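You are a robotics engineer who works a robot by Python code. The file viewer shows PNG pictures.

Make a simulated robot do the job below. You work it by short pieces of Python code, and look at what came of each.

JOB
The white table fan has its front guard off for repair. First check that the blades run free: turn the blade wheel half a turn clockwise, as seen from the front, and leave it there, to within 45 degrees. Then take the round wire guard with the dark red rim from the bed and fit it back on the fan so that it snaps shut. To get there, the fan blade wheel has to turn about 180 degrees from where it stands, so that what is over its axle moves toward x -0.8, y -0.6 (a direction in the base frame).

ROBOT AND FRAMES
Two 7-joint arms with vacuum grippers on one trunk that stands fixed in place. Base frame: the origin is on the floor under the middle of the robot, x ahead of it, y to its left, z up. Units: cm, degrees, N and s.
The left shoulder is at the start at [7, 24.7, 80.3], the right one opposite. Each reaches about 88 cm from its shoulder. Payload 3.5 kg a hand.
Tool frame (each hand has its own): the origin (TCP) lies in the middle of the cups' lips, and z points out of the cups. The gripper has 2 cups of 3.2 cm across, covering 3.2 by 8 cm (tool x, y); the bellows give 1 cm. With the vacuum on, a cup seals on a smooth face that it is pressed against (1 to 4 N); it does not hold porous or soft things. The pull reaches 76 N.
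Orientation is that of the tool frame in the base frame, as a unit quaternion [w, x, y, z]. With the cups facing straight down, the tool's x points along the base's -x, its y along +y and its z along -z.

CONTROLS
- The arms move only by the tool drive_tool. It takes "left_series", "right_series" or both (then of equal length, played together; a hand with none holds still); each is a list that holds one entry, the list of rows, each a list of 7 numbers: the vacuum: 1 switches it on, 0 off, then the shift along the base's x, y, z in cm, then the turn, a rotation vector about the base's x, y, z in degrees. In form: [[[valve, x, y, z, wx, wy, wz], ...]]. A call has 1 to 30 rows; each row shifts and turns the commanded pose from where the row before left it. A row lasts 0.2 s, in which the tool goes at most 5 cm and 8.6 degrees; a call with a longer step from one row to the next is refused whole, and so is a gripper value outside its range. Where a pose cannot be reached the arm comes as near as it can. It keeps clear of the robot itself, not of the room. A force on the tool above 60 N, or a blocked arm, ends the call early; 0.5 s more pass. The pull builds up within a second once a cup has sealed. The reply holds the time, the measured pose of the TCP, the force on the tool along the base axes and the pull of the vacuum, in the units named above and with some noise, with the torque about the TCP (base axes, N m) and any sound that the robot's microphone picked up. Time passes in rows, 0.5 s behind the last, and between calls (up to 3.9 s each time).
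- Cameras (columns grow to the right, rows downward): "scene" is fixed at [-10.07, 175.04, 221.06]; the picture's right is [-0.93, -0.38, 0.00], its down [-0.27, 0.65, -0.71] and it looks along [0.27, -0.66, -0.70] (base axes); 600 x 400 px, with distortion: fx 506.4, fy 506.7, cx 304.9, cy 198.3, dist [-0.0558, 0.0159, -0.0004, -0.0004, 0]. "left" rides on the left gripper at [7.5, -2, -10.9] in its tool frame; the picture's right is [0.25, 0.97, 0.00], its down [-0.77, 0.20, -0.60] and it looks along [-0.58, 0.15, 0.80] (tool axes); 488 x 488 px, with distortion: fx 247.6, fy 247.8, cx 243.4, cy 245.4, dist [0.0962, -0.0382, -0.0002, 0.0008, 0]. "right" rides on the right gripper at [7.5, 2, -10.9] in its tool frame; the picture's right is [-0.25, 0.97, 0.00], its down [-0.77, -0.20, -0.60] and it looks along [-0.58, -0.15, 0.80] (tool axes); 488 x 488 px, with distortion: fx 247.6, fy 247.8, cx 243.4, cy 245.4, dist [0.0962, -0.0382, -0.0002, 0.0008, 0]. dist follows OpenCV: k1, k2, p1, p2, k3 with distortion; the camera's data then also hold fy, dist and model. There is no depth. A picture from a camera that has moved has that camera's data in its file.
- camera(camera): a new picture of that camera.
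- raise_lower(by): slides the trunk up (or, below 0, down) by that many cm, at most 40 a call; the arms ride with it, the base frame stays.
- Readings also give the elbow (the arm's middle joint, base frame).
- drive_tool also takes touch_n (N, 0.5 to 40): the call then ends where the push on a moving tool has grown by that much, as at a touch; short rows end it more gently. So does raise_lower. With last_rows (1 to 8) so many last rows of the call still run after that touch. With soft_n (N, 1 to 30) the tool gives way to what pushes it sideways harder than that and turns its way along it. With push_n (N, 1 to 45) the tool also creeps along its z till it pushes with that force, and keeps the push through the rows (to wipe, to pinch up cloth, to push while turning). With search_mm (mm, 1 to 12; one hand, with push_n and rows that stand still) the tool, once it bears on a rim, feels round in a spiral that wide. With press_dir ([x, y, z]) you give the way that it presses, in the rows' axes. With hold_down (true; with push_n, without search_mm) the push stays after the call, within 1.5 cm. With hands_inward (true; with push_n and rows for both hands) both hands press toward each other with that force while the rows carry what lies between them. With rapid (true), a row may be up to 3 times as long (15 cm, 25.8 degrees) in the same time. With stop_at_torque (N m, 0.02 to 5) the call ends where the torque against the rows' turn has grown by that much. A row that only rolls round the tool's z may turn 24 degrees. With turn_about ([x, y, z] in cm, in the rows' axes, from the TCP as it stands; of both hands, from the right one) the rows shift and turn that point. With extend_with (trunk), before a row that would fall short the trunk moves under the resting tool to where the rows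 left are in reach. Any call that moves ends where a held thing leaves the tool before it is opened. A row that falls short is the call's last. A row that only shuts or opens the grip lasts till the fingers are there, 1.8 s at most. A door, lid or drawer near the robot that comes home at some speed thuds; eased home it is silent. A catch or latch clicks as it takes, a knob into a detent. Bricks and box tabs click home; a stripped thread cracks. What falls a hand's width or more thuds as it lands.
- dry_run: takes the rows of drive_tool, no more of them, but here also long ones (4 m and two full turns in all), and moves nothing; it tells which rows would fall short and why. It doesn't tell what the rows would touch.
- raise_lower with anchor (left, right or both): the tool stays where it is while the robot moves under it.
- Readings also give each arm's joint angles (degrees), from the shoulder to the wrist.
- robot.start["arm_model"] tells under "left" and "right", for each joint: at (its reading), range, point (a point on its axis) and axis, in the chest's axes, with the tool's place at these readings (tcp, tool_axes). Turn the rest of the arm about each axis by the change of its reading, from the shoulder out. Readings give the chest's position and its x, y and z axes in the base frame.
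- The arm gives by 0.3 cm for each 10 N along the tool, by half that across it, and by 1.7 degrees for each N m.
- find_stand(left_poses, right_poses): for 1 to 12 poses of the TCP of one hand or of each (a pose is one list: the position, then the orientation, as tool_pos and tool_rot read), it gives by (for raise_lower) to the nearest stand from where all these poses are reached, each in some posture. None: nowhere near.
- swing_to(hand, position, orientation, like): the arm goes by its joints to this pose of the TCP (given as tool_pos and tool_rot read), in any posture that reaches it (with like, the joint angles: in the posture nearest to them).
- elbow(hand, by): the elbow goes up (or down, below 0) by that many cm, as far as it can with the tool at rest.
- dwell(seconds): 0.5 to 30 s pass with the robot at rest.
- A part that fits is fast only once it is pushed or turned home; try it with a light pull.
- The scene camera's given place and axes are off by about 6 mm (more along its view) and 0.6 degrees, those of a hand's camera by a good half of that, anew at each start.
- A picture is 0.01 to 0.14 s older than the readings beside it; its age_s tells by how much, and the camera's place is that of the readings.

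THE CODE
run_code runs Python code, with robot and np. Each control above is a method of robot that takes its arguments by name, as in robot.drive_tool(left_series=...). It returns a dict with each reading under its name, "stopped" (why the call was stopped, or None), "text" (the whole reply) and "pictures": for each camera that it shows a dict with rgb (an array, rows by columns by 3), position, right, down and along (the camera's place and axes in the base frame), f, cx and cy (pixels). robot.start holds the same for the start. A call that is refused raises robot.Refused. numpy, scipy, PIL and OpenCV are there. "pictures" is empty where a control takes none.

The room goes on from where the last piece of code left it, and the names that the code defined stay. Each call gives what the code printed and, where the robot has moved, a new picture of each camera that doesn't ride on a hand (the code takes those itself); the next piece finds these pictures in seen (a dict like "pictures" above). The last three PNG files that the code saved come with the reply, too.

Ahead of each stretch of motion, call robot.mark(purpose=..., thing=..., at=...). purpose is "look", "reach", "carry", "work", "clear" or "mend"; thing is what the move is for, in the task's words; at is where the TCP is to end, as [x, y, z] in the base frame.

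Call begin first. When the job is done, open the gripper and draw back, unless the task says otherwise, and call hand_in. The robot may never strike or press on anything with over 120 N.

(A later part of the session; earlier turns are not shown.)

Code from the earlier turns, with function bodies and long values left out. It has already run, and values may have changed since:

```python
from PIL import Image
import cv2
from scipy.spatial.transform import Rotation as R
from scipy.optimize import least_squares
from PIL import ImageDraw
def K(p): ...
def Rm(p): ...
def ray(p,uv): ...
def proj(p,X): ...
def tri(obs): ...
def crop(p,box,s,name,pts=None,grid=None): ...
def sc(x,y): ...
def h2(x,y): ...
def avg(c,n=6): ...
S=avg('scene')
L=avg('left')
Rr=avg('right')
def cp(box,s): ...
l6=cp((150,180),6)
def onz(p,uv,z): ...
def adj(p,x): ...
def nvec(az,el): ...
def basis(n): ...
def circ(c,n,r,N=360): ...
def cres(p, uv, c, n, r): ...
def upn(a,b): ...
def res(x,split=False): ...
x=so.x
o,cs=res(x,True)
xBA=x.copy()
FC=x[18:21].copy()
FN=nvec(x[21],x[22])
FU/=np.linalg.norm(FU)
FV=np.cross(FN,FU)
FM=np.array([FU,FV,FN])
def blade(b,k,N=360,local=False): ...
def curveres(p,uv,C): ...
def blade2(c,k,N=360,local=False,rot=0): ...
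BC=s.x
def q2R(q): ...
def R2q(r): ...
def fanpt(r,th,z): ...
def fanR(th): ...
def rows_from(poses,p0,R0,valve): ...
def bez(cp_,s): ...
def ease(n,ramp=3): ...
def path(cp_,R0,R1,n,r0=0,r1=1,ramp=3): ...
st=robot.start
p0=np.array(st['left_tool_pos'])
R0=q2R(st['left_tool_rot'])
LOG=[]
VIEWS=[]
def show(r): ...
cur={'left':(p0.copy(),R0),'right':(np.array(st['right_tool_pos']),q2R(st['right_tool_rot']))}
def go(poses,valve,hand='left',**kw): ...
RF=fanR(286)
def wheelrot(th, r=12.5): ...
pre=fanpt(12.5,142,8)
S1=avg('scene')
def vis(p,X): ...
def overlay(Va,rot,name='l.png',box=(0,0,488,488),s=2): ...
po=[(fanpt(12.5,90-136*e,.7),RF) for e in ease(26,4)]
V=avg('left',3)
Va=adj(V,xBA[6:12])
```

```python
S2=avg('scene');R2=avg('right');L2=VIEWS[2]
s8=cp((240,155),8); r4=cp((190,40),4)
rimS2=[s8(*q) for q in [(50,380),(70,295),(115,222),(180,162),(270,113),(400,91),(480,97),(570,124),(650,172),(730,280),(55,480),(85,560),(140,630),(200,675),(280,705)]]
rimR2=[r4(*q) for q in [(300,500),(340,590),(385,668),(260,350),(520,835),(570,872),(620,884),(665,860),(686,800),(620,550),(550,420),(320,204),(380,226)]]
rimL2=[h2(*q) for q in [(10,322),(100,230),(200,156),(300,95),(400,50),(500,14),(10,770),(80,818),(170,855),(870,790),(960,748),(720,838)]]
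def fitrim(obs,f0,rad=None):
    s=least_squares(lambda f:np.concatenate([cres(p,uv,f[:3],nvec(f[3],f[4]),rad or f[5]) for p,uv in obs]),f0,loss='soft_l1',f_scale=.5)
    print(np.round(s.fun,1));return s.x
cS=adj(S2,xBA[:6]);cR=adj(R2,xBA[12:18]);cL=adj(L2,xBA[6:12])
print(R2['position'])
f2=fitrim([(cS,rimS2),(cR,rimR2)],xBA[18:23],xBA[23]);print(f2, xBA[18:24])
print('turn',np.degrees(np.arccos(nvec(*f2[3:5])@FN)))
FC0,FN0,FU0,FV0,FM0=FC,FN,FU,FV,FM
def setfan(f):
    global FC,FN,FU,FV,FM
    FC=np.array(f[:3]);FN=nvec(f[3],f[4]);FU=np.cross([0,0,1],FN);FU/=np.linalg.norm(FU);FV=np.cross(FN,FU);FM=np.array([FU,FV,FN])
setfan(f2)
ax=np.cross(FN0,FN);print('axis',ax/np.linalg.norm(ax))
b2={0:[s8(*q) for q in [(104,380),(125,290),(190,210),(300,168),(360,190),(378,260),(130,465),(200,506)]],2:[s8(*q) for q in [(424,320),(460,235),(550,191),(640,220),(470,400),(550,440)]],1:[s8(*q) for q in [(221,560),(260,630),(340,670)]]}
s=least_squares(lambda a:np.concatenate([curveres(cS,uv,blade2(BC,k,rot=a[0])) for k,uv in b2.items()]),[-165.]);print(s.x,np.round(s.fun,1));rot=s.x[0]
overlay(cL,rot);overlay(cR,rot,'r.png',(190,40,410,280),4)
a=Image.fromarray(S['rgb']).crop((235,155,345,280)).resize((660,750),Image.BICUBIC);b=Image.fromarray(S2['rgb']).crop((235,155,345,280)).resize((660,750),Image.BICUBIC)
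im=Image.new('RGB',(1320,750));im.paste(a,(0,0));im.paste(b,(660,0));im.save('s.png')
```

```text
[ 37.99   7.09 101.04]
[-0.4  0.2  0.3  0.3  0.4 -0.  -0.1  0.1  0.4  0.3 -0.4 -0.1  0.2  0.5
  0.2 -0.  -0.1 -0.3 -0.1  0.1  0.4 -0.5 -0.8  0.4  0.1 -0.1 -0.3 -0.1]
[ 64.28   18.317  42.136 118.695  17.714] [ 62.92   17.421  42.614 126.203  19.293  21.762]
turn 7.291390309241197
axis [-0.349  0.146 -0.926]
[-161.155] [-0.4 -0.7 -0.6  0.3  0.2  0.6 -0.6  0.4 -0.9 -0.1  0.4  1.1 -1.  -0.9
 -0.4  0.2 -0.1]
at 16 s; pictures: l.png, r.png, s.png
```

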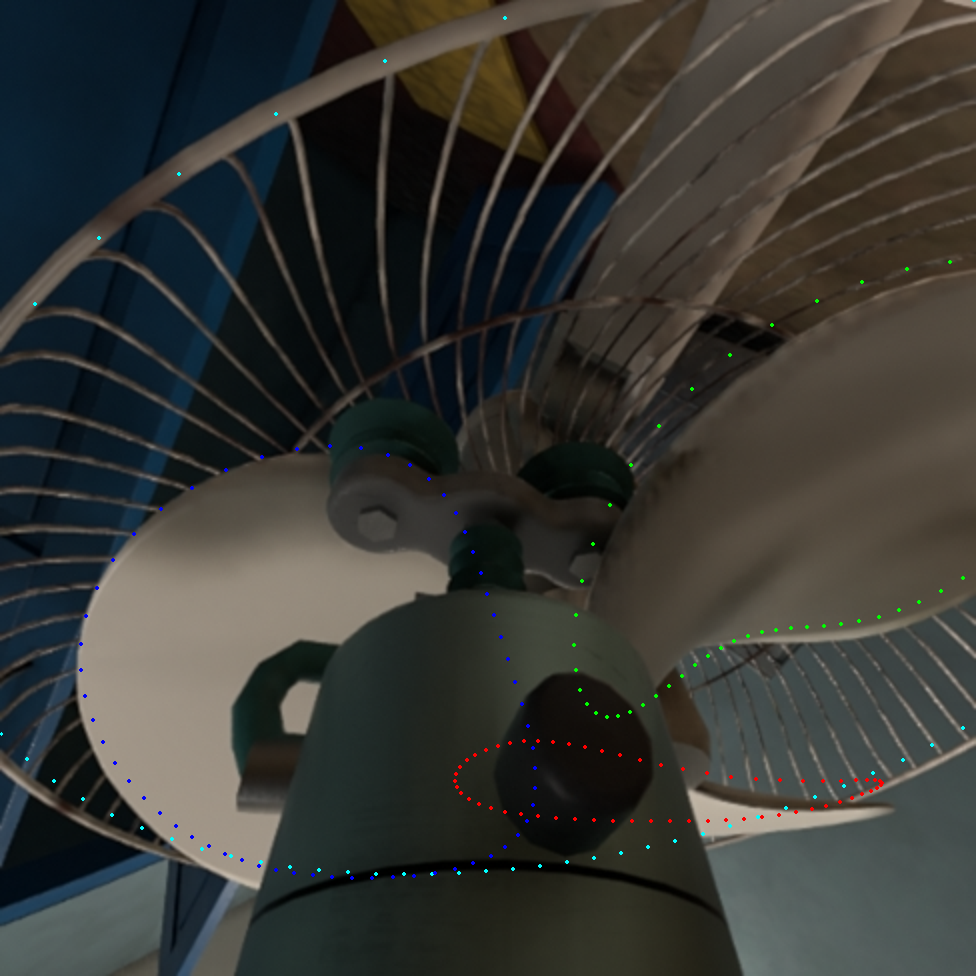

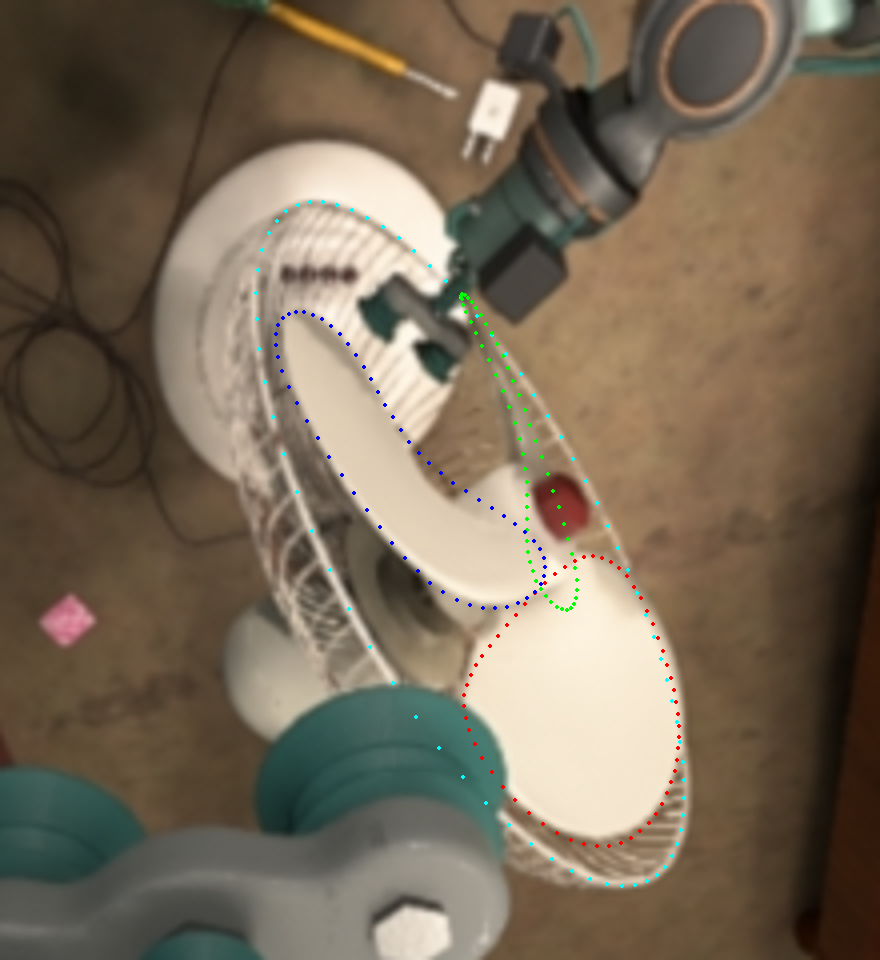

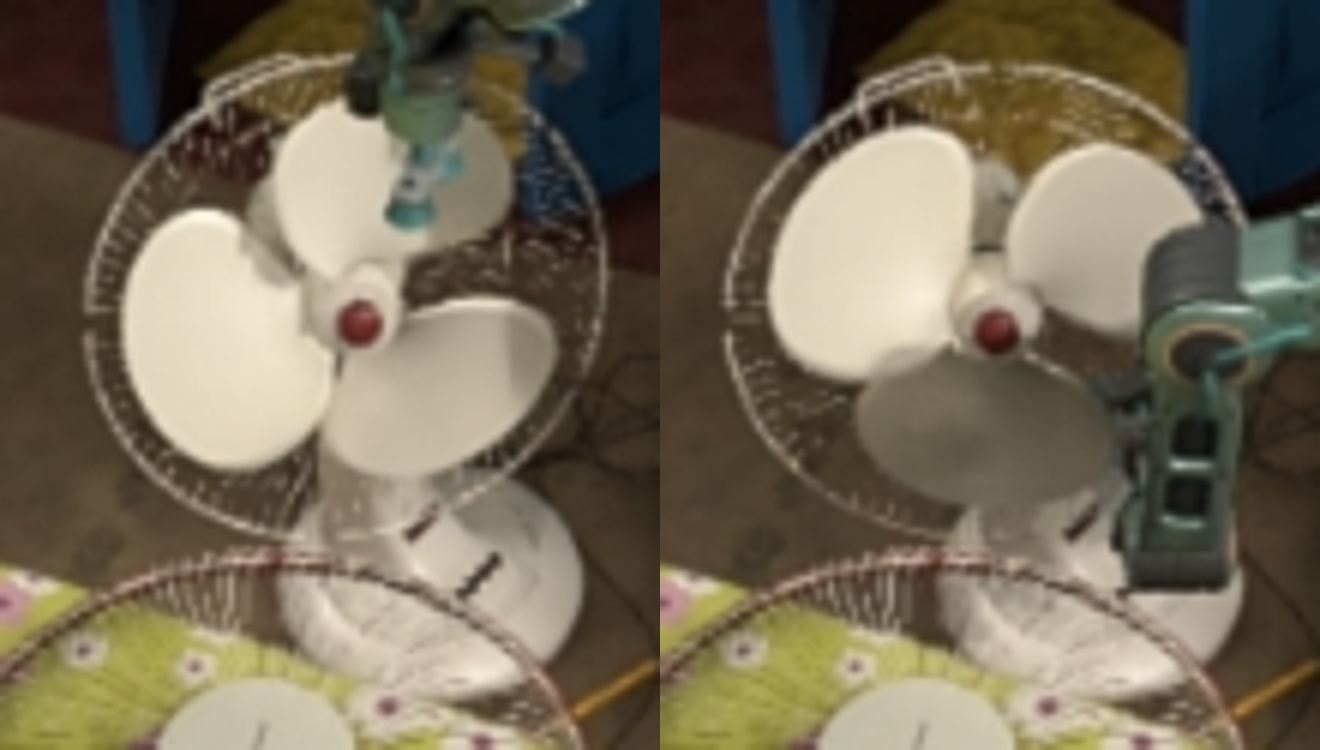

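```python
pT,RT=cur['left']
def tofan(X):
    q=FM@(X-FC);return np.array([np.hypot(*q[:2]),np.degrees(np.arctan2(q[1],q[0])),q[2],q[0],q[1]])
for t in ([0,2.4,0],[0,-2.4,0],[0,2.4,-2.8],[0,-2.4,-2.8],[0,0,-6],[7.5,-2,-10.9]): print(t,tofan(pT+RT.apply(t)))
import matplotlib; matplotlib.use('Agg'); import matplotlib.pyplot as plt
fig,ax=plt.subplots(figsize=(9,9))
for k in range(3):
    E=blade2(BC,k,120,True,rot); ax.scatter(E[:,0],E[:,1],c=E[:,2],vmin=-3,vmax=3,cmap='jet',s=8)
for t in ([0,2.4,0],[0,-2.4,0],[0,2.4,-2.8],[0,-2.4,-2.8]):
    q=tofan(pT+RT.apply(t)); ax.add_patch(plt.Circle(q[3:],1.6 if t[2]==0 else 1.1,fill=False))
ax.set_aspect('equal');ax.grid();fig.savefig('s.png')
def hp(p,box,s,g=10):
    a=p['rgb'].astype(np.float32).mean(2); h=cv2.GaussianBlur(a,(0,0),.8)-cv2.GaussianBlur(a,(0,0),5)
    return Image.fromarray(np.clip(128+g*h,0,255).astype(np.uint8)).crop(box).resize((int((box[2]-box[0])*s),int((box[3]-box[1])*s)),Image.BICUBIC)
hp(VIEWS[0],(0,0,488,300),2,25).save('l.png');hp(L,(0,10,200,280),4,25).save('r.png')
```

```text
[0, 2.4, 0] [ 12.249 -46.4     0.16    8.448  -8.871]
[0, -2.4, 0] [ 14.911 -29.602  -0.447  12.965  -7.366]
[0, 2.4, -2.8] [ 12.431 -44.98    2.937   8.793  -8.787]
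[0, -2.4, -2.8] [ 15.172 -28.682   2.33   13.31   -7.282]
[0, 0, -6] [ 13.929 -34.742   5.808  11.446  -7.938]
[7.5, -2, -10.9] [ 21.667 -41.237  10.337  16.293 -14.282]
Traceback (most recent call last):
  File "code12", line 6, in <module>
    import matplotlib; matplotlib.use('Agg'); import matplotlib.pyplot as plt
    ^^^^^^^^^^^^^^^^^
ModuleNotFoundError: No module named 'matplotlib'
at 16 s; pictures: none, as the robot has not moved
```

```python
im=Image.new('RGB',(900,900),'white');d=ImageDraw.Draw(im);T=lambda u,v:(450+20*u,450-20*v)
for k in range(3):
    E=blade2(BC,k,120,True,rot); d.line([T(*e[:2]) for e in E],fill=['red','green','blue'][k])
    for e in E[::8]: d.text(T(*e[:2]),'%.1f'%e[2],fill='black')
for t in ([0,2.4,0],[0,-2.4,0],[0,2.4,-2.8],[0,-2.4,-2.8]):
    q=tofan(pT+RT.apply(t)); rr=1.6 if t[2]==0 else 1.1; d.ellipse([*T(q[3]-rr,q[4]+rr),*T(q[3]+rr,q[4]-rr)],outline='black')
im.save('s.png')
def hp(p,box,s,g=10):
    a=p['rgb'].astype(np.float32).mean(2); h=cv2.GaussianBlur(a,(0,0),.8)-cv2.GaussianBlur(a,(0,0),5)
    return Image.fromarray(np.clip(128+g*h,0,255).astype(np.uint8)).crop(box).resize((int((box[2]-box[0])*s),int((box[3]-box[1])*s)),Image.BICUBIC)
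hp(VIEWS[0],(0,0,488,300),2,25).save('l.png')
def zoom(p,c,h,n=400): return Image.fromarray(p['rgb']).crop((c[0]-h,c[1]-h,c[0]+h,c[1]+h)).resize((n,n),Image.LANCZOS)
im=Image.new('RGB',(1200,400))
for i,(p,c) in enumerate([(L,(106,154)),(Rr,(325,162)),(R2,(330,167))]): im.paste(zoom(p,c,15),(400*i,0))
im.save('r.png')
```

```text
at 16 s; pictures: s.png, l.png, r.png
```

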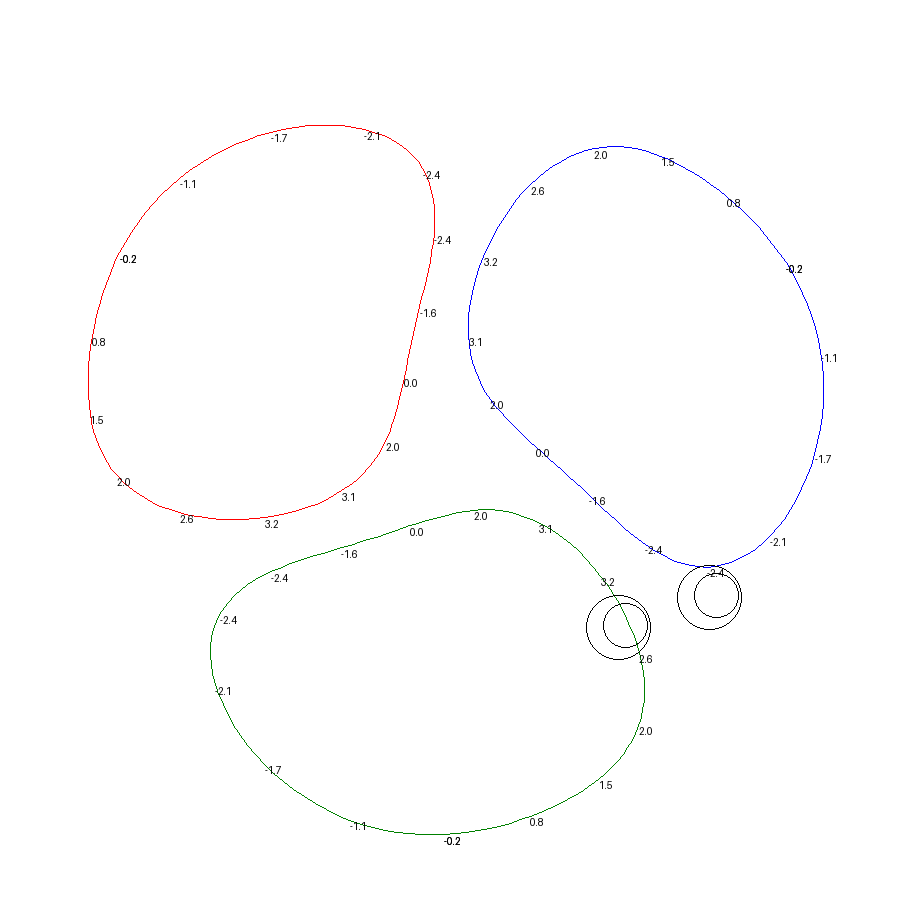

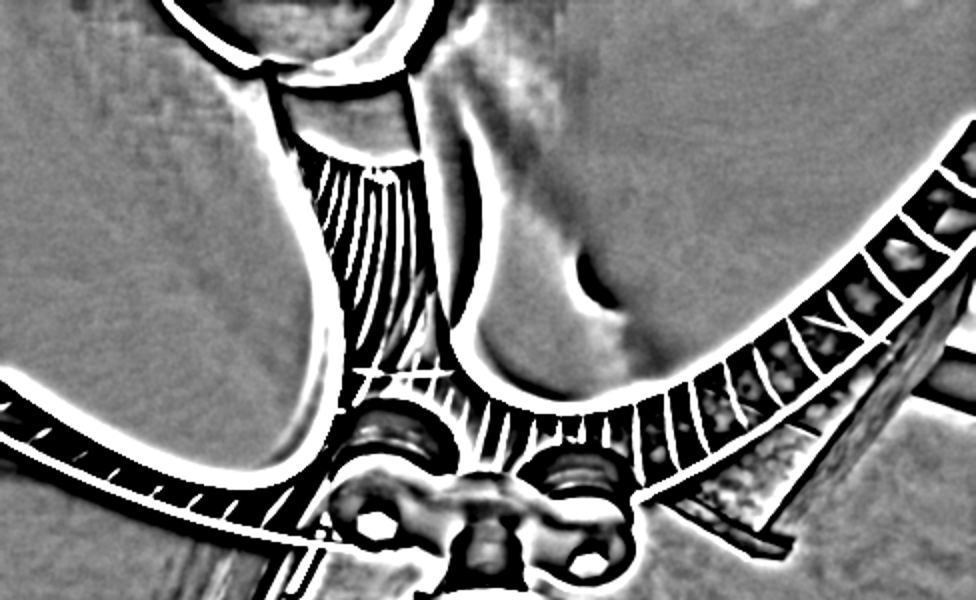

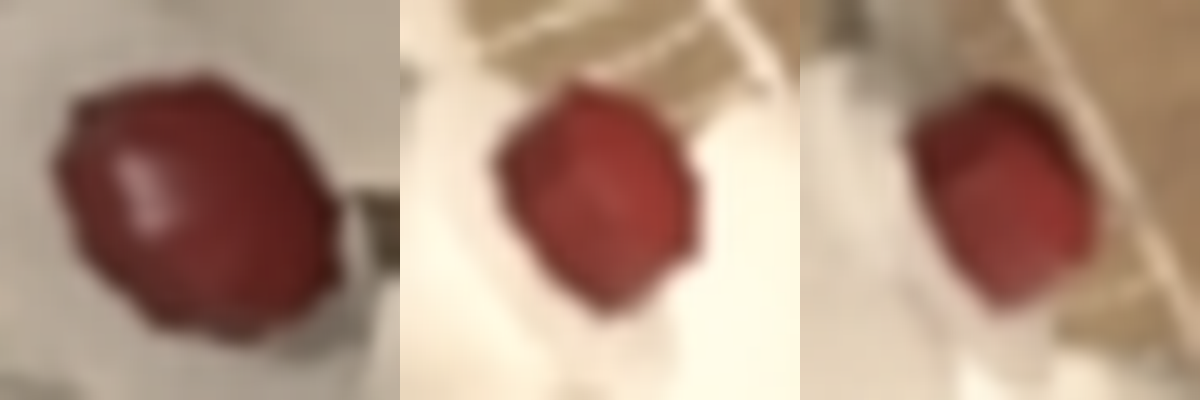

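```python
pT,RT=cur['left']
dirn=.93*FU+.37*FV
RD=R.from_euler('z',3,degrees=True)*R.from_quat([0,1,0,0])
a1=pT+dirn*1.0-FN*.1; a2=pT+dirn*2.5-FN*.1; a3=pT+dirn*3.5+FN*.4; a4=pT+dirn*3.9+FN*2; a5=pT+dirn*3.9+FN*4.5; a6=pT+dirn*3.9+FN*7.5+FV*.5
mid=np.array([49,33.,56.]); Rmid=R.from_rotvec((RD*RT.inv()).as_rotvec()*.5)*RT
po=[(a,RT) for a in (a1,a2,a3,a4,a5,a6)]
rv=(Rmid*RT.inv()).as_rotvec()
for e in (.17,.35,.53,.71,.87,1): po.append((bez([a6,a6+FN*6+FV*4,mid],e),R.from_rotvec(rv*e)*RT))
rows=rows_from(po,pT,RT,0);print(np.round([[np.linalg.norm(q[1:4]),np.linalg.norm(q[4:])] for q in rows],1).T)
print([np.round(p_+r_.apply([0,0,-19])) for p_,r_ in po[5:]])
d=robot.dry_run(left_series=[rows])['text'];print(d)
assert 'every row' in d
robot.mark(purpose='clear',thing='fan blade wheel',at=[float(v) for v in mid])
r=go(po,0)
V=avg('left',5);VIEWS.append(V);Va=adj(V,xBA[6:12])
S3=avg('scene');R3=avg('right')
overlay(Va,rot)
overlay(adj(S3,xBA[:6]),rot,'s.png',(240,155,345,280),8)
overlay(adj(R3,xBA[12:18]),rot,'r.png',(190,40,410,280),4)
```

```text
[[1.  1.5 1.1 1.6 2.5 3.  2.6 3.3 3.8 4.4 4.4 4. ]
 [0.  0.  0.  0.  0.  0.  6.8 7.2 7.2 7.2 6.4 5.2]]
[array([37., 34., 45.]), array([36., 34., 49.]), array([36., 35., 53.]), array([37., 36., 58.]), array([38., 38., 63.]), array([39., 39., 67.]), array([41., 41., 71.])]
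every row is in reach
stopped None
time_s: 19.2
left_tool_pos: [48.78, 33.05, 56.17]
left_tool_rot: [0.253, 0.127, 0.942, -0.178]
left_ft_force: [0.1, -0.4, -0.8]
left_ft_torque: [0.01, 0.01, -0.01]
left_pull: 0.1
left_joint angles: [137.8, 22.7, -23.5, 123.1, -34.9, 0.6, -44.5]
left_elbow: [30.87, 39.6, 102.45]
right_tool_pos: [45.53, 5.24, 90.25]
right_tool_rot: [0.0, 0.0, 1.0, 0.001]
right_ft_force: [-0.8, 0.6, 0.7]
right_ft_torque: [-0.02, 0.04, 0.02]
right_pull: 0.0
right_joint angles: [157.1, -11.9, 51.7, 74.2, 55.2, -76.8, -2.5]
right_elbow: [22.51, -14.69, 111.09]
left joints allow a turn about the tool's z of: [130.0, -220.0]
trunk travel left (down, up): [-29.9, 54.1]
chest position: [-0.02, -0.04, 80.32]
at 19 s; pictures: scene, l.png, s.png, r.png
```

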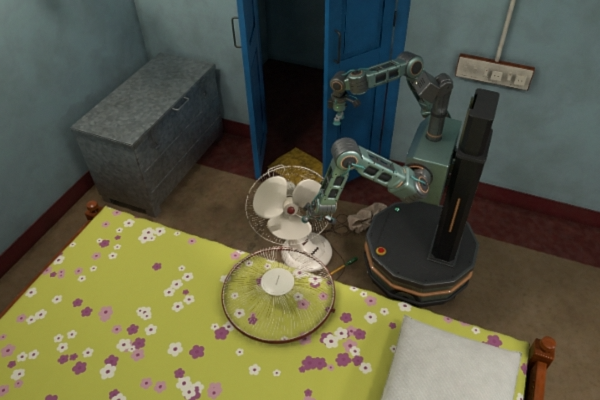

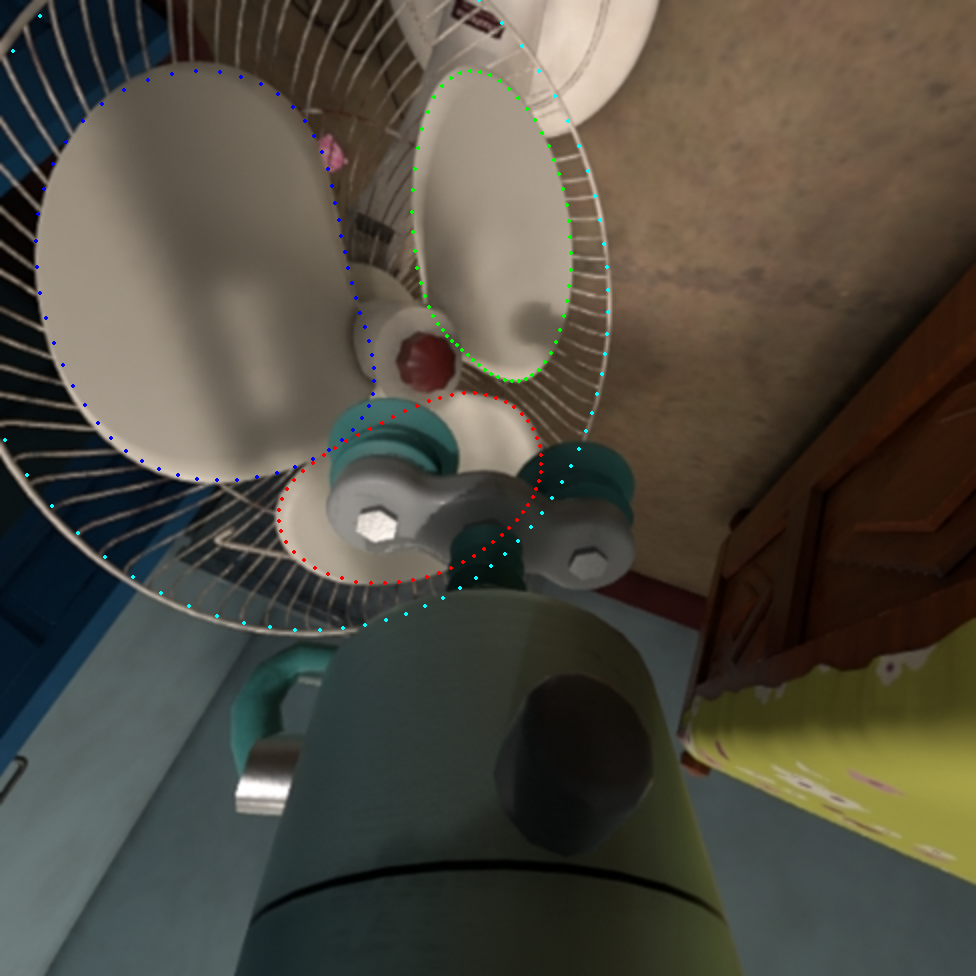

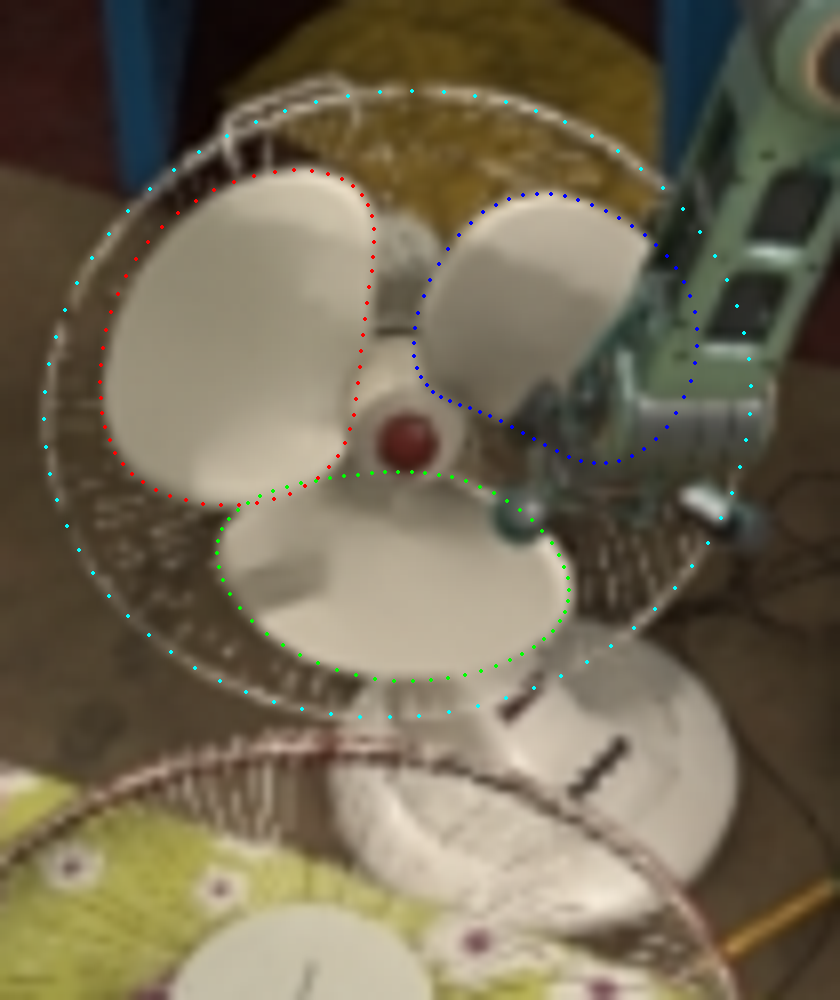

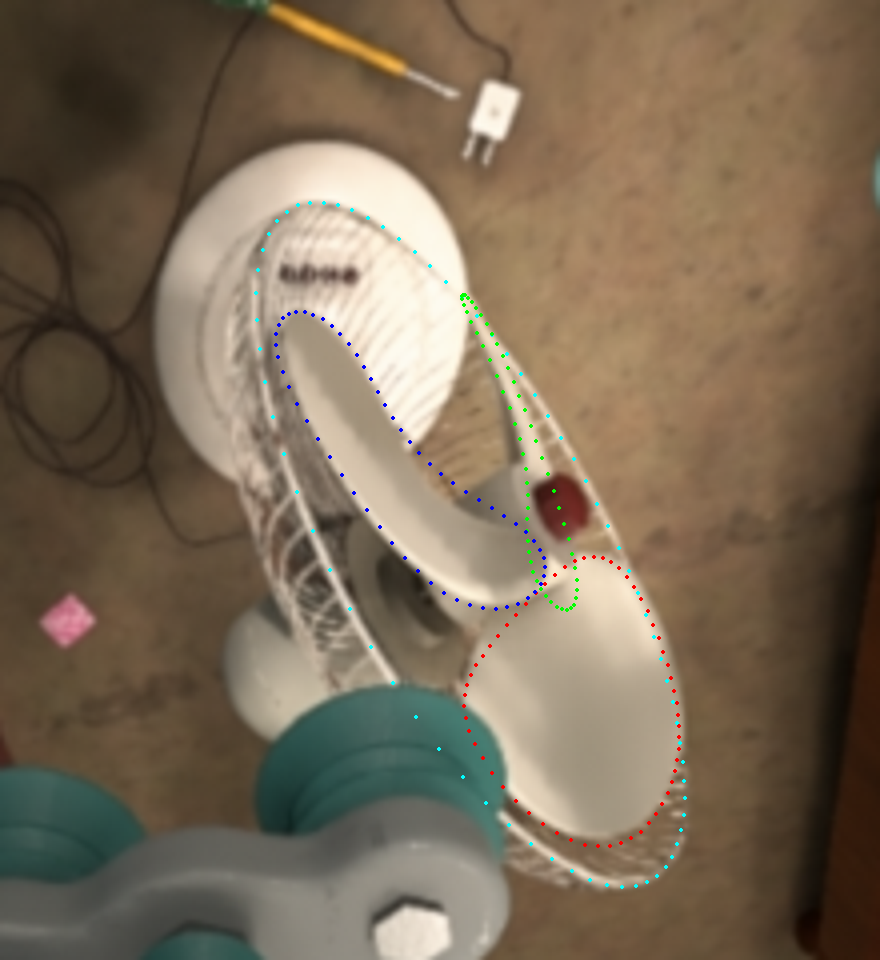

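```python
def rect(p,C,M,z,h=3,n=420,roll=0):
    g=np.linspace(-h,h,n);U,Vv=np.meshgrid(g,-g)
    Q=R.from_euler('z',roll,degrees=True).apply(np.c_[U.ravel(),Vv.ravel(),np.full(n*n,z)])
    uv=proj(p,C+Q@M).astype(np.float32).reshape(n,n,2)
    a=cv2.remap(p['rgb'],uv[...,0],uv[...,1],cv2.INTER_LANCZOS4)
    return Image.fromarray((255*(a/255.)**.7).astype(np.uint8))
V3=adj(avg('left',10),xBA[6:12])
im=Image.new('RGB',(1260,840))
im.paste(rect(cs['L'],FC0,FM0,3.6),(0,0));im.paste(rect(V3,FC,FM,3.6,roll=-161),(420,0));im.paste(rect(V3,FC,FM,3.6,roll=-41),(840,0))
im.paste(zoom(L,(106,154),16,420),(0,420));im.paste(zoom(V3,(213,181),24,420),(420,420));im.paste(rect(V3,FC,FM,3.6),(840,420))
im.save('l.png')
```

```text
at 19 s; pictures: l.png
```

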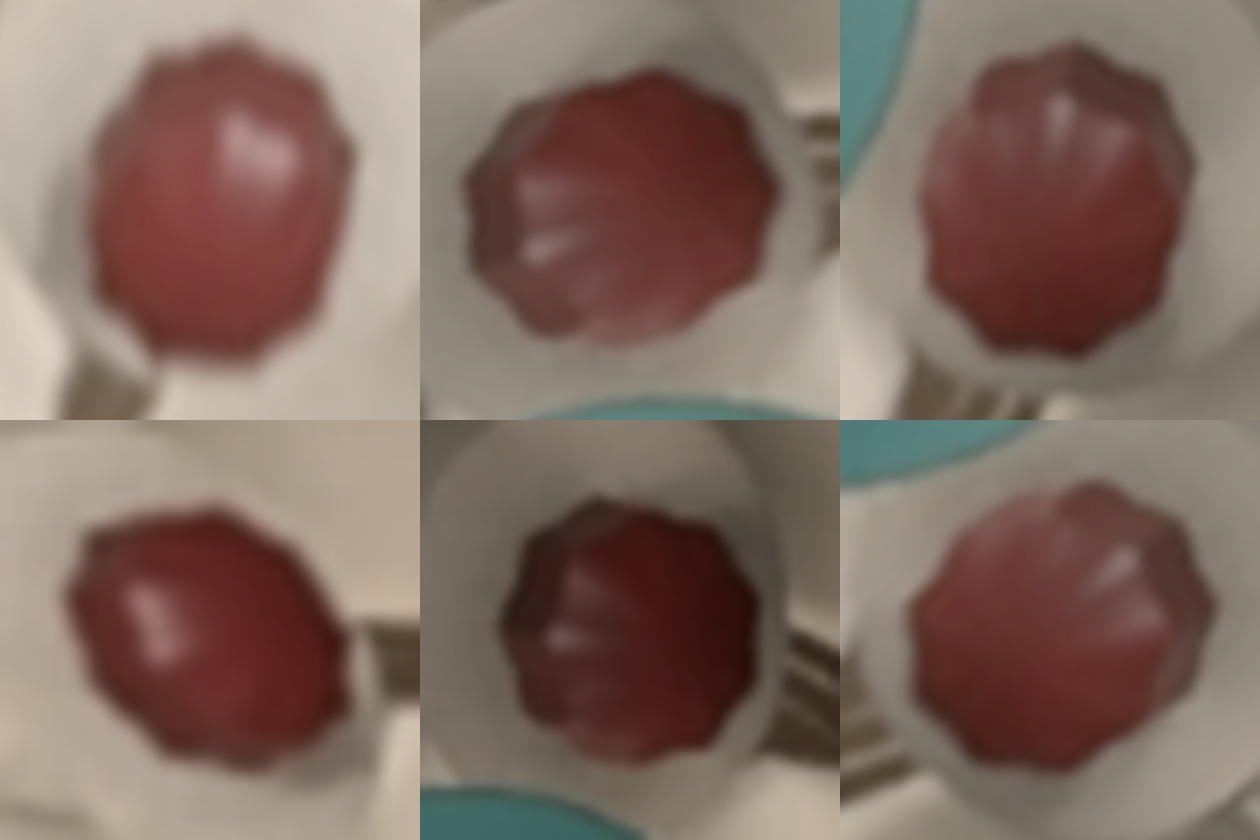

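```python
def gam(p,box,s,g=.6):
    a=(255*(p['rgb']/255.)**g).astype(np.uint8)
    return Image.fromarray(a).crop(box).resize((int((box[2]-box[0])*s),int((box[3]-box[1])*s)),Image.BICUBIC)
im=Image.new('RGB',(1400,1100))
im.paste(gam(VIEWS[0],(70,0,230,100),4.3),(0,0));im.paste(gam(VIEWS[1],(350,0,488,100),4.3),(700,0))
im.paste(gam(V3,(165,135,245,215),8),(0,440));im.paste(gam(L,(60,120,130,190),9),(700,440));im.save('l.png')
hp(V3,(0,0,320,320),3,25).save('r.png');hp(L,(0,10,200,280),4,25).save('s.png')
```

```text
at 19 s; pictures: l.png, r.png, s.png
```

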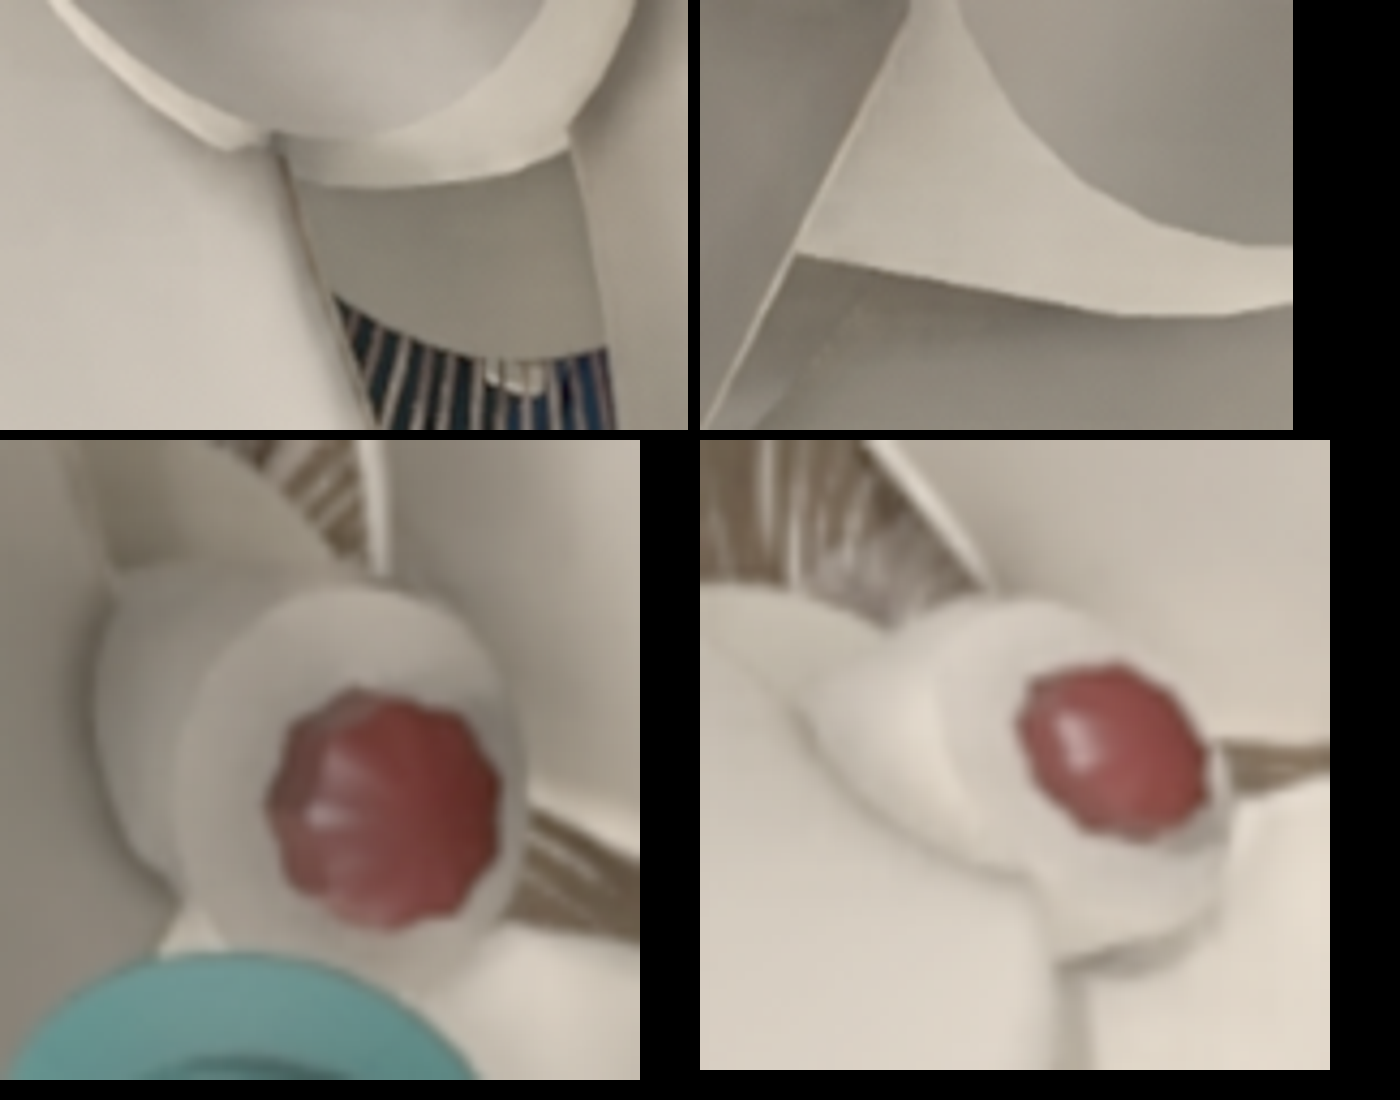

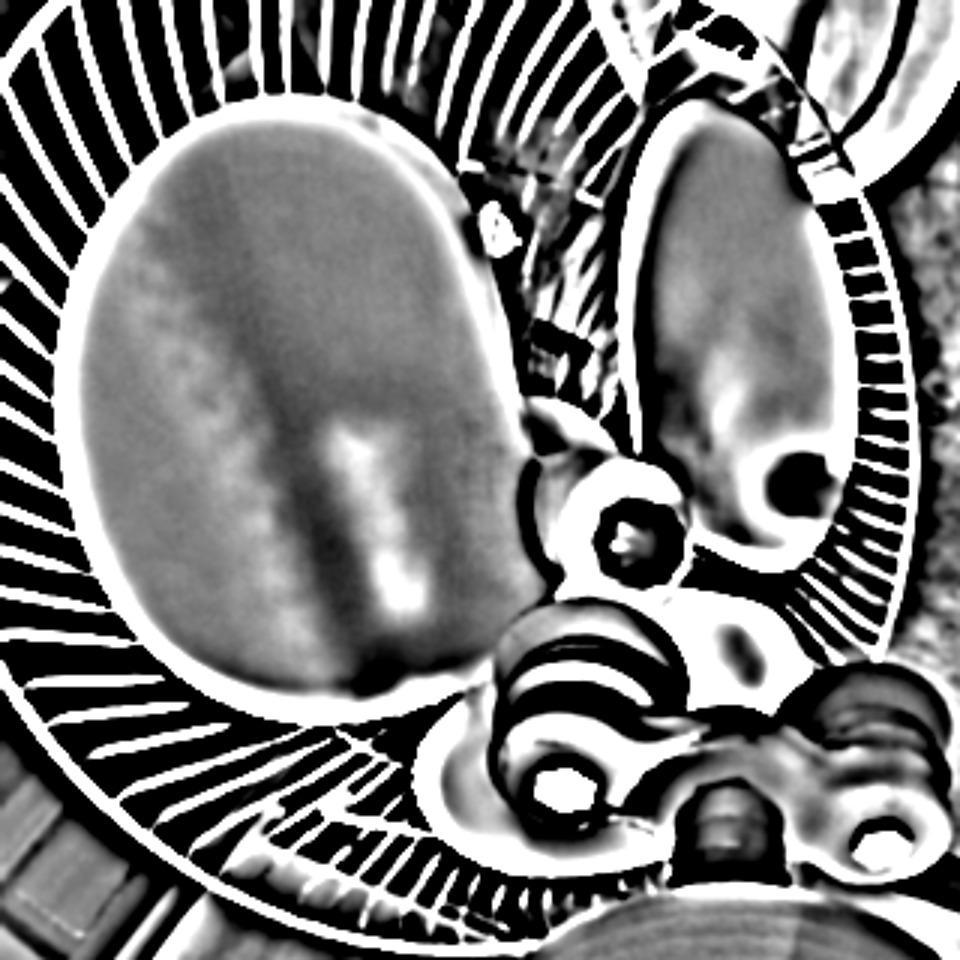

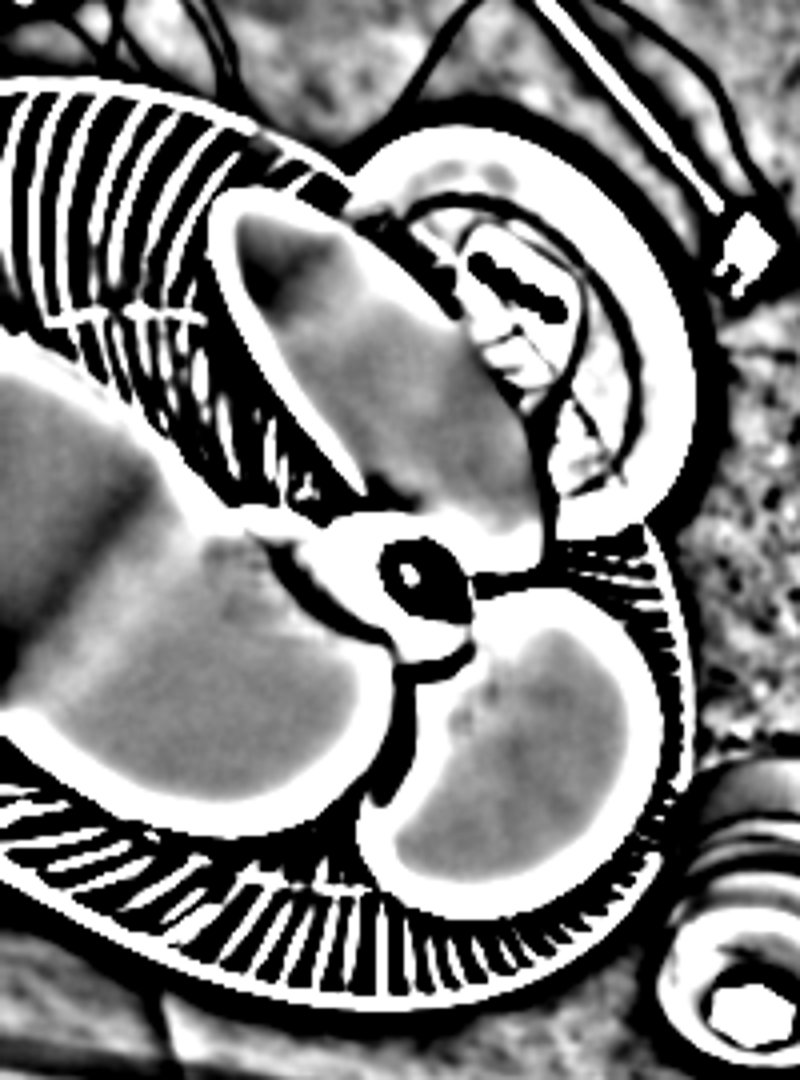

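```python
VIEWS[3]=avg('left',8)
pT,RT=cur['left']
top=np.array([44.85,73.23,67.5])
po=path([pT,[48,42,72],[45,70,78],top],RT,RD,13,0,.8,ramp=2.5)
rows=rows_from(po,pT,RT,0);print(np.round([[np.linalg.norm(q[1:4]),np.linalg.norm(q[4:])] for q in rows],1).T);print([np.round(p_) for p_,_ in po])
d=robot.dry_run(left_series=[rows])['text'];print(d)
assert 'every row' in d
robot.mark(purpose='reach',thing='round wire guard',at=[44.85,73.23,61.7])
r=go(po,0)
V=avg('left',6);VIEWS.append(V);Va=adj(V,xBA[6:12])
g=xBA[24:32];gn=upn(g[3],g[4])
crop(Va,(0,0,488,488),2,'l.png',pts=[('cyan',vis(Va,circ(g[:3],gn,g[5],72))),('red',vis(Va,circ(g[:3]-gn*g[6],gn,g[7],72))),('blue',vis(Va,np.array([[44.85,73.23,61.94]])))])
S4=avg('scene');R4=avg('right')
crop(S4,(200,140,380,360),5,'s.png')
```

```text
[[1.2 3.  4.4 4.4 4.4 4.4 4.4 4.4 4.4 4.4 4.4 3.  1.2]
 [1.3 3.1 4.6 4.6 4.6 4.6 4.6 4.6 4.6 3.6 0.  0.  0. ]]
[array([49., 34., 57.]), array([49., 35., 59.]), array([48., 38., 63.]), array([48., 42., 65.]), array([48., 46., 68.]), array([47., 50., 70.]), array([47., 54., 71.]), array([46., 58., 72.]), array([46., 62., 73.]), array([45., 67., 72.]), array([45., 71., 71.]), array([45., 73., 69.]), array([45., 73., 68.])]
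every row is in reach
stopped None
time_s: 22.2
left_tool_pos: [44.6, 73.13, 67.48]
left_tool_rot: [0.003, -0.028, 1.0, 0.0]
left_ft_force: [-0.6, 0.2, -0.3]
left_ft_torque: [-0.01, 0.01, 0.01]
left_pull: 0.1
left_joint angles: [137.6, 37.2, -46.7, 63.6, -22.7, -61.0, -32.9]
left_elbow: [26.72, 48.08, 99.01]
right_tool_pos: [45.52, 5.24, 90.26]
right_tool_rot: [0.0, 0.0, 1.0, 0.001]
right_ft_force: [0.0, 0.3, 0.9]
right_ft_torque: [-0.04, 0.05, 0.01]
right_pull: 0.1
right_joint angles: [157.1, -11.9, 51.8, 74.2, 55.2, -76.8, -2.5]
right_elbow: [22.37, -14.88, 111.11]
left joints allow a turn about the tool's z of: [190.0, -280.0]
trunk travel left (down, up): [-29.9, 54.1]
chest position: [-0.03, -0.03, 80.32]
at 22 s; pictures: scene, l.png, s.png
```

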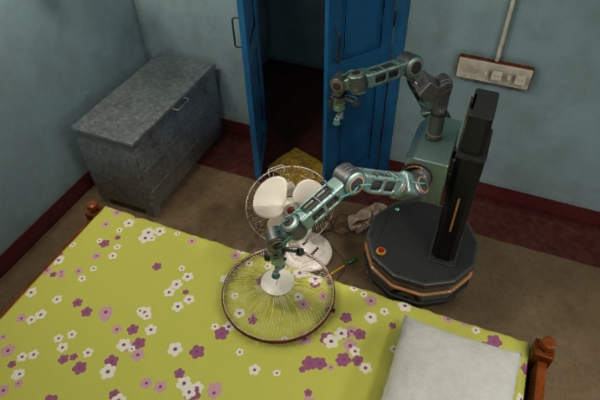

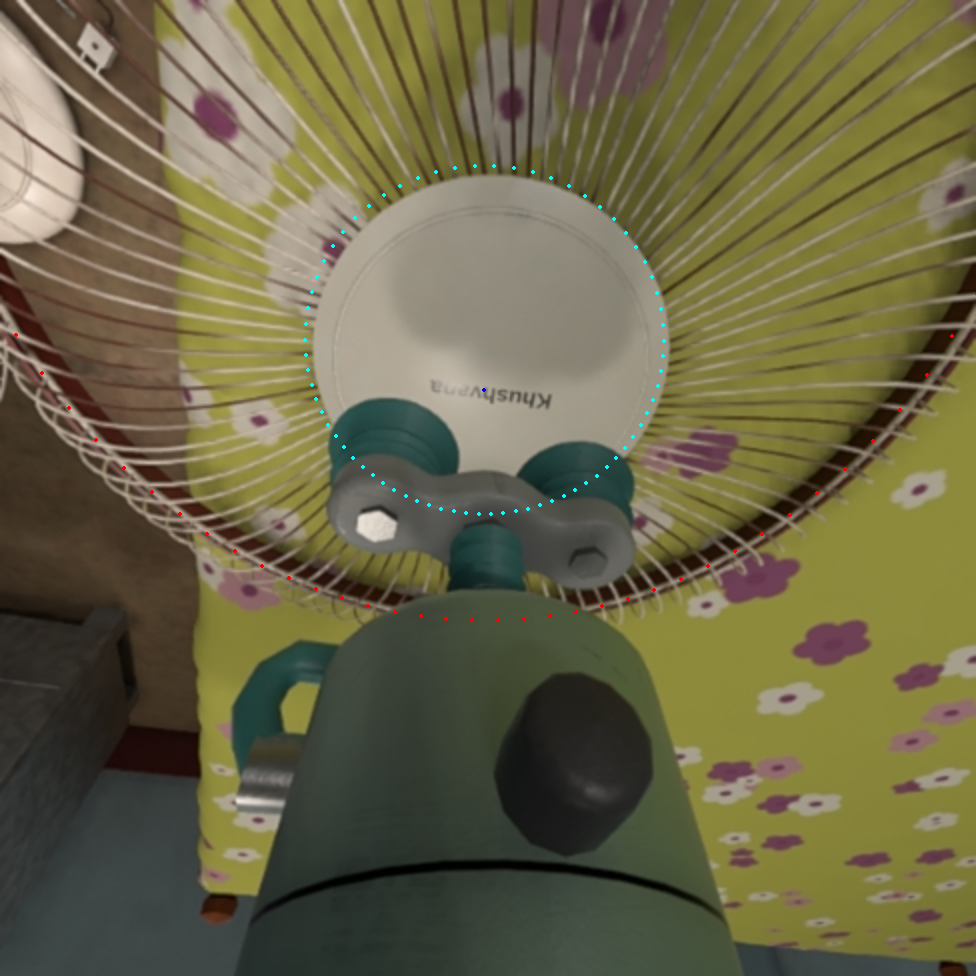

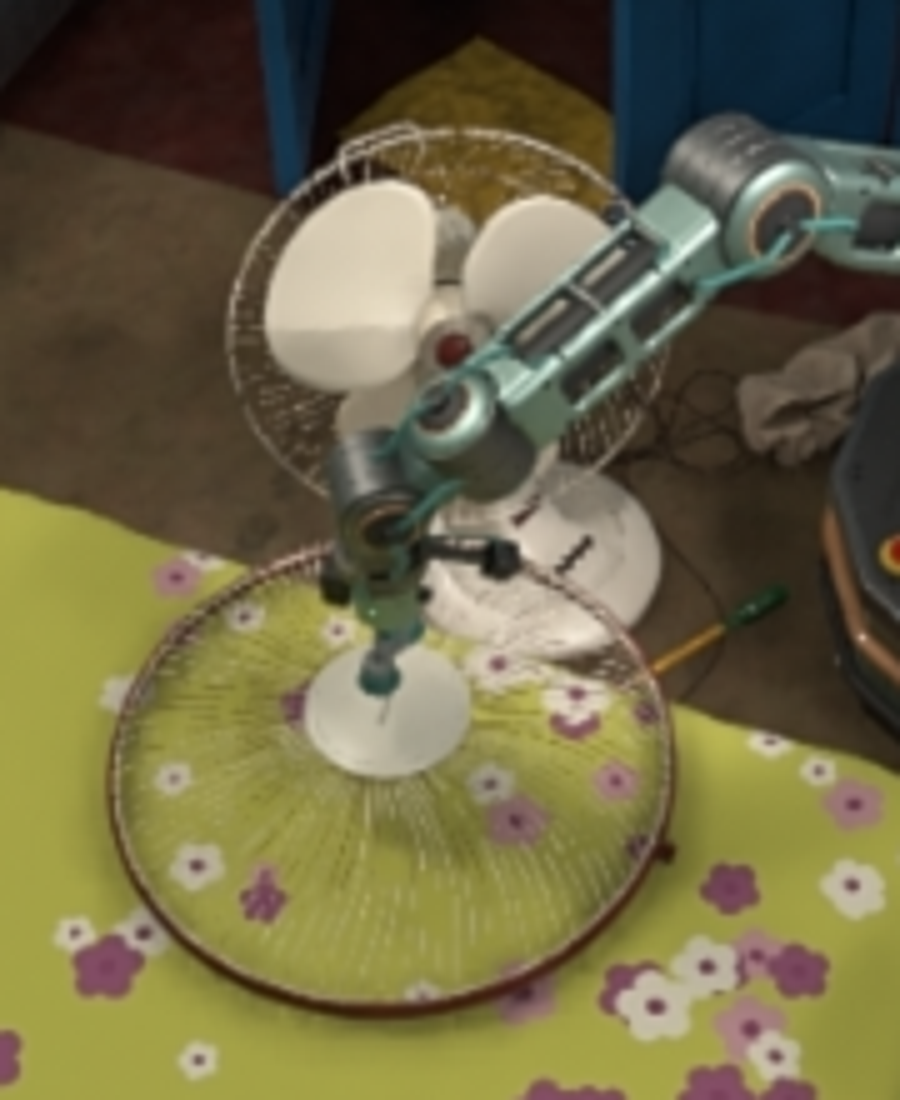

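```python
from scipy.ndimage import map_coordinates,gaussian_filter1d
def normals(p,uv,C):
    Q=vis(p,C);out=[]
    for q in uv:
        i=np.argmin(np.linalg.norm(Q[1:-1]-q,axis=1))+1;t=Q[i+1]-Q[i-1];t/=np.linalg.norm(t);out.append([-t[1],t[0]])
    return np.array(out)
def prof(p,q,n,h,w=3,ch=None):
    a=p['rgb'].astype(float); a=a.mean(2) if ch is None else a@np.array(ch)
    s=np.arange(-h,h+.01,.1);t=np.array([n[1],-n[0]])
    return s,np.mean([map_coordinates(a,[q[1]+s*n[1]+k*t[1],q[0]+s*n[0]+k*t[0]],order=1,mode='nearest') for k in range(-w,w+1)],axis=0)
def ridge(p,uv,C,h=3,sig=12):
    out=[]
    for q,n in zip(np.array(uv),normals(p,np.array(uv),C)):
        s,v=prof(p,q,n,h+5);v=-gaussian_filter1d(v,sig,order=2,truncate=6);v[np.abs(s)>h]=-1e9;out.append(q+n*s[np.argmax(v)])
    return np.array(out)
def edge(p,uv,C,h=2.5,ch=None):
    out=[]
    for q,n in zip(np.array(uv),normals(p,np.array(uv),C)):
        s,v=prof(p,q,n,h+3,1,ch);v=np.abs(gaussian_filter1d(v,7,order=1));v[np.abs(s)>h]=0;out.append(q+n*s[np.argmax(v)])
    return np.array(out)
A=lambda V:adj(V,xBA[6:12])
C0=circ(FC0,FN0,21.76,1440);C1=circ(FC,FN,21.76,1440)
H=lambda l:[h2(*q) for q in l]
rv0=ridge(A(VIEWS[0]),H([(10,437),(100,477),(200,515),(300,542),(340,546),(660,488),(750,432),(850,359),(950,257)]),C0)
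rv1=ridge(A(VIEWS[1]),H([(20,467),(100,518),(200,574),(300,622),(690,694),(780,689),(880,676),(950,661)]),C0,sig=18)
rv2=np.array(rimL2)
rv3=ridge(A(VIEWS[3]),H([(20,25),(585,155),(595,190),(609,290),(602,390),(340,631),(260,630),(180,606),(100,556),(30,485),(8,456)]),C1)
bad4=edge(A(VIEWS[4]),H([(314,350),(328,278),(372,217),(430,184),(495,174),(560,186),(620,226),(658,285),(669,345),(659,405),(640,443),(320,398)]),circ(g[:3],gn,g[5],720))
cupC=[circ(np.array([0,s_*2.4,0.]),np.array([0,0,1.]),1.6,720) for s_ in(-1,1)]
# camera in the tool frame, from the readings
pT,RT=np.array(st['left_tool_pos']),q2R(st['left_tool_rot'])
TC=dict(L); 
ests=[]
for Vv,lg in zip([L]+VIEWS,[st]+LOG):
    pT,RT=np.array(lg['left_tool_pos']),q2R(lg['left_tool_rot'])
    ests.append(np.r_[RT.inv().apply(Vv['position']-pT),RT.inv().apply(Rm(Vv)).ravel()])
ests=np.array(ests);print(ests)
e=ests.mean(0);TC['position']=e[:3];TC['right'],TC['down'],TC['along']=e[3:].reshape(3,3)
cup0=edge(TC,[l6(*q) for q in [(95,215),(140,150),(200,120),(270,112),(350,130),(420,180),(465,240),(479,300)]],cupC[0],ch=[-1,.5,.5])
cup1=edge(TC,[l6(*q) for q in [(675,312),(730,270),(790,249),(860,246),(930,268),(980,315),(1001,370)]],cupC[1],ch=[-1,.5,.5])
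print(curveres(A(TC),cup0,cupC[0]),curveres(A(TC),cup1,cupC[1]))
crop(A(TC),(150,180,340,320),6,'l.png',pts=[('red',vis(A(TC),cupC[0][::15])),('red',vis(A(TC),cupC[1][::15])),('yellow',cup0),('yellow',cup1)])
```

```text
[[  7.652  -1.96  -10.845   0.254   0.967   0.001  -0.769   0.202  -0.606
   -0.587   0.154   0.795]
 [  7.678  -1.905 -10.831   0.254   0.967  -0.     -0.772   0.203  -0.602
   -0.583   0.153   0.798]
 [  7.686  -1.818 -10.95    0.254   0.967   0.003  -0.771   0.204  -0.603
   -0.584   0.151   0.797]
 [  7.6    -1.975 -10.834   0.253   0.968   0.002  -0.771   0.203  -0.603
   -0.584   0.151   0.798]
 [  7.619  -2.039 -10.818   0.253   0.967   0.001  -0.77    0.202  -0.605
   -0.585   0.152   0.797]
 [  7.495  -1.742 -10.765   0.252   0.968  -0.001  -0.773   0.201  -0.602
   -0.583   0.153   0.798]]
[-2.953 -2.776 -2.391 -1.887 -1.539 -0.861 -0.261  0.18 ] [-1.925 -1.667 -1.827 -1.741 -1.654 -1.51  -1.299]
at 22 s; pictures: l.png
```

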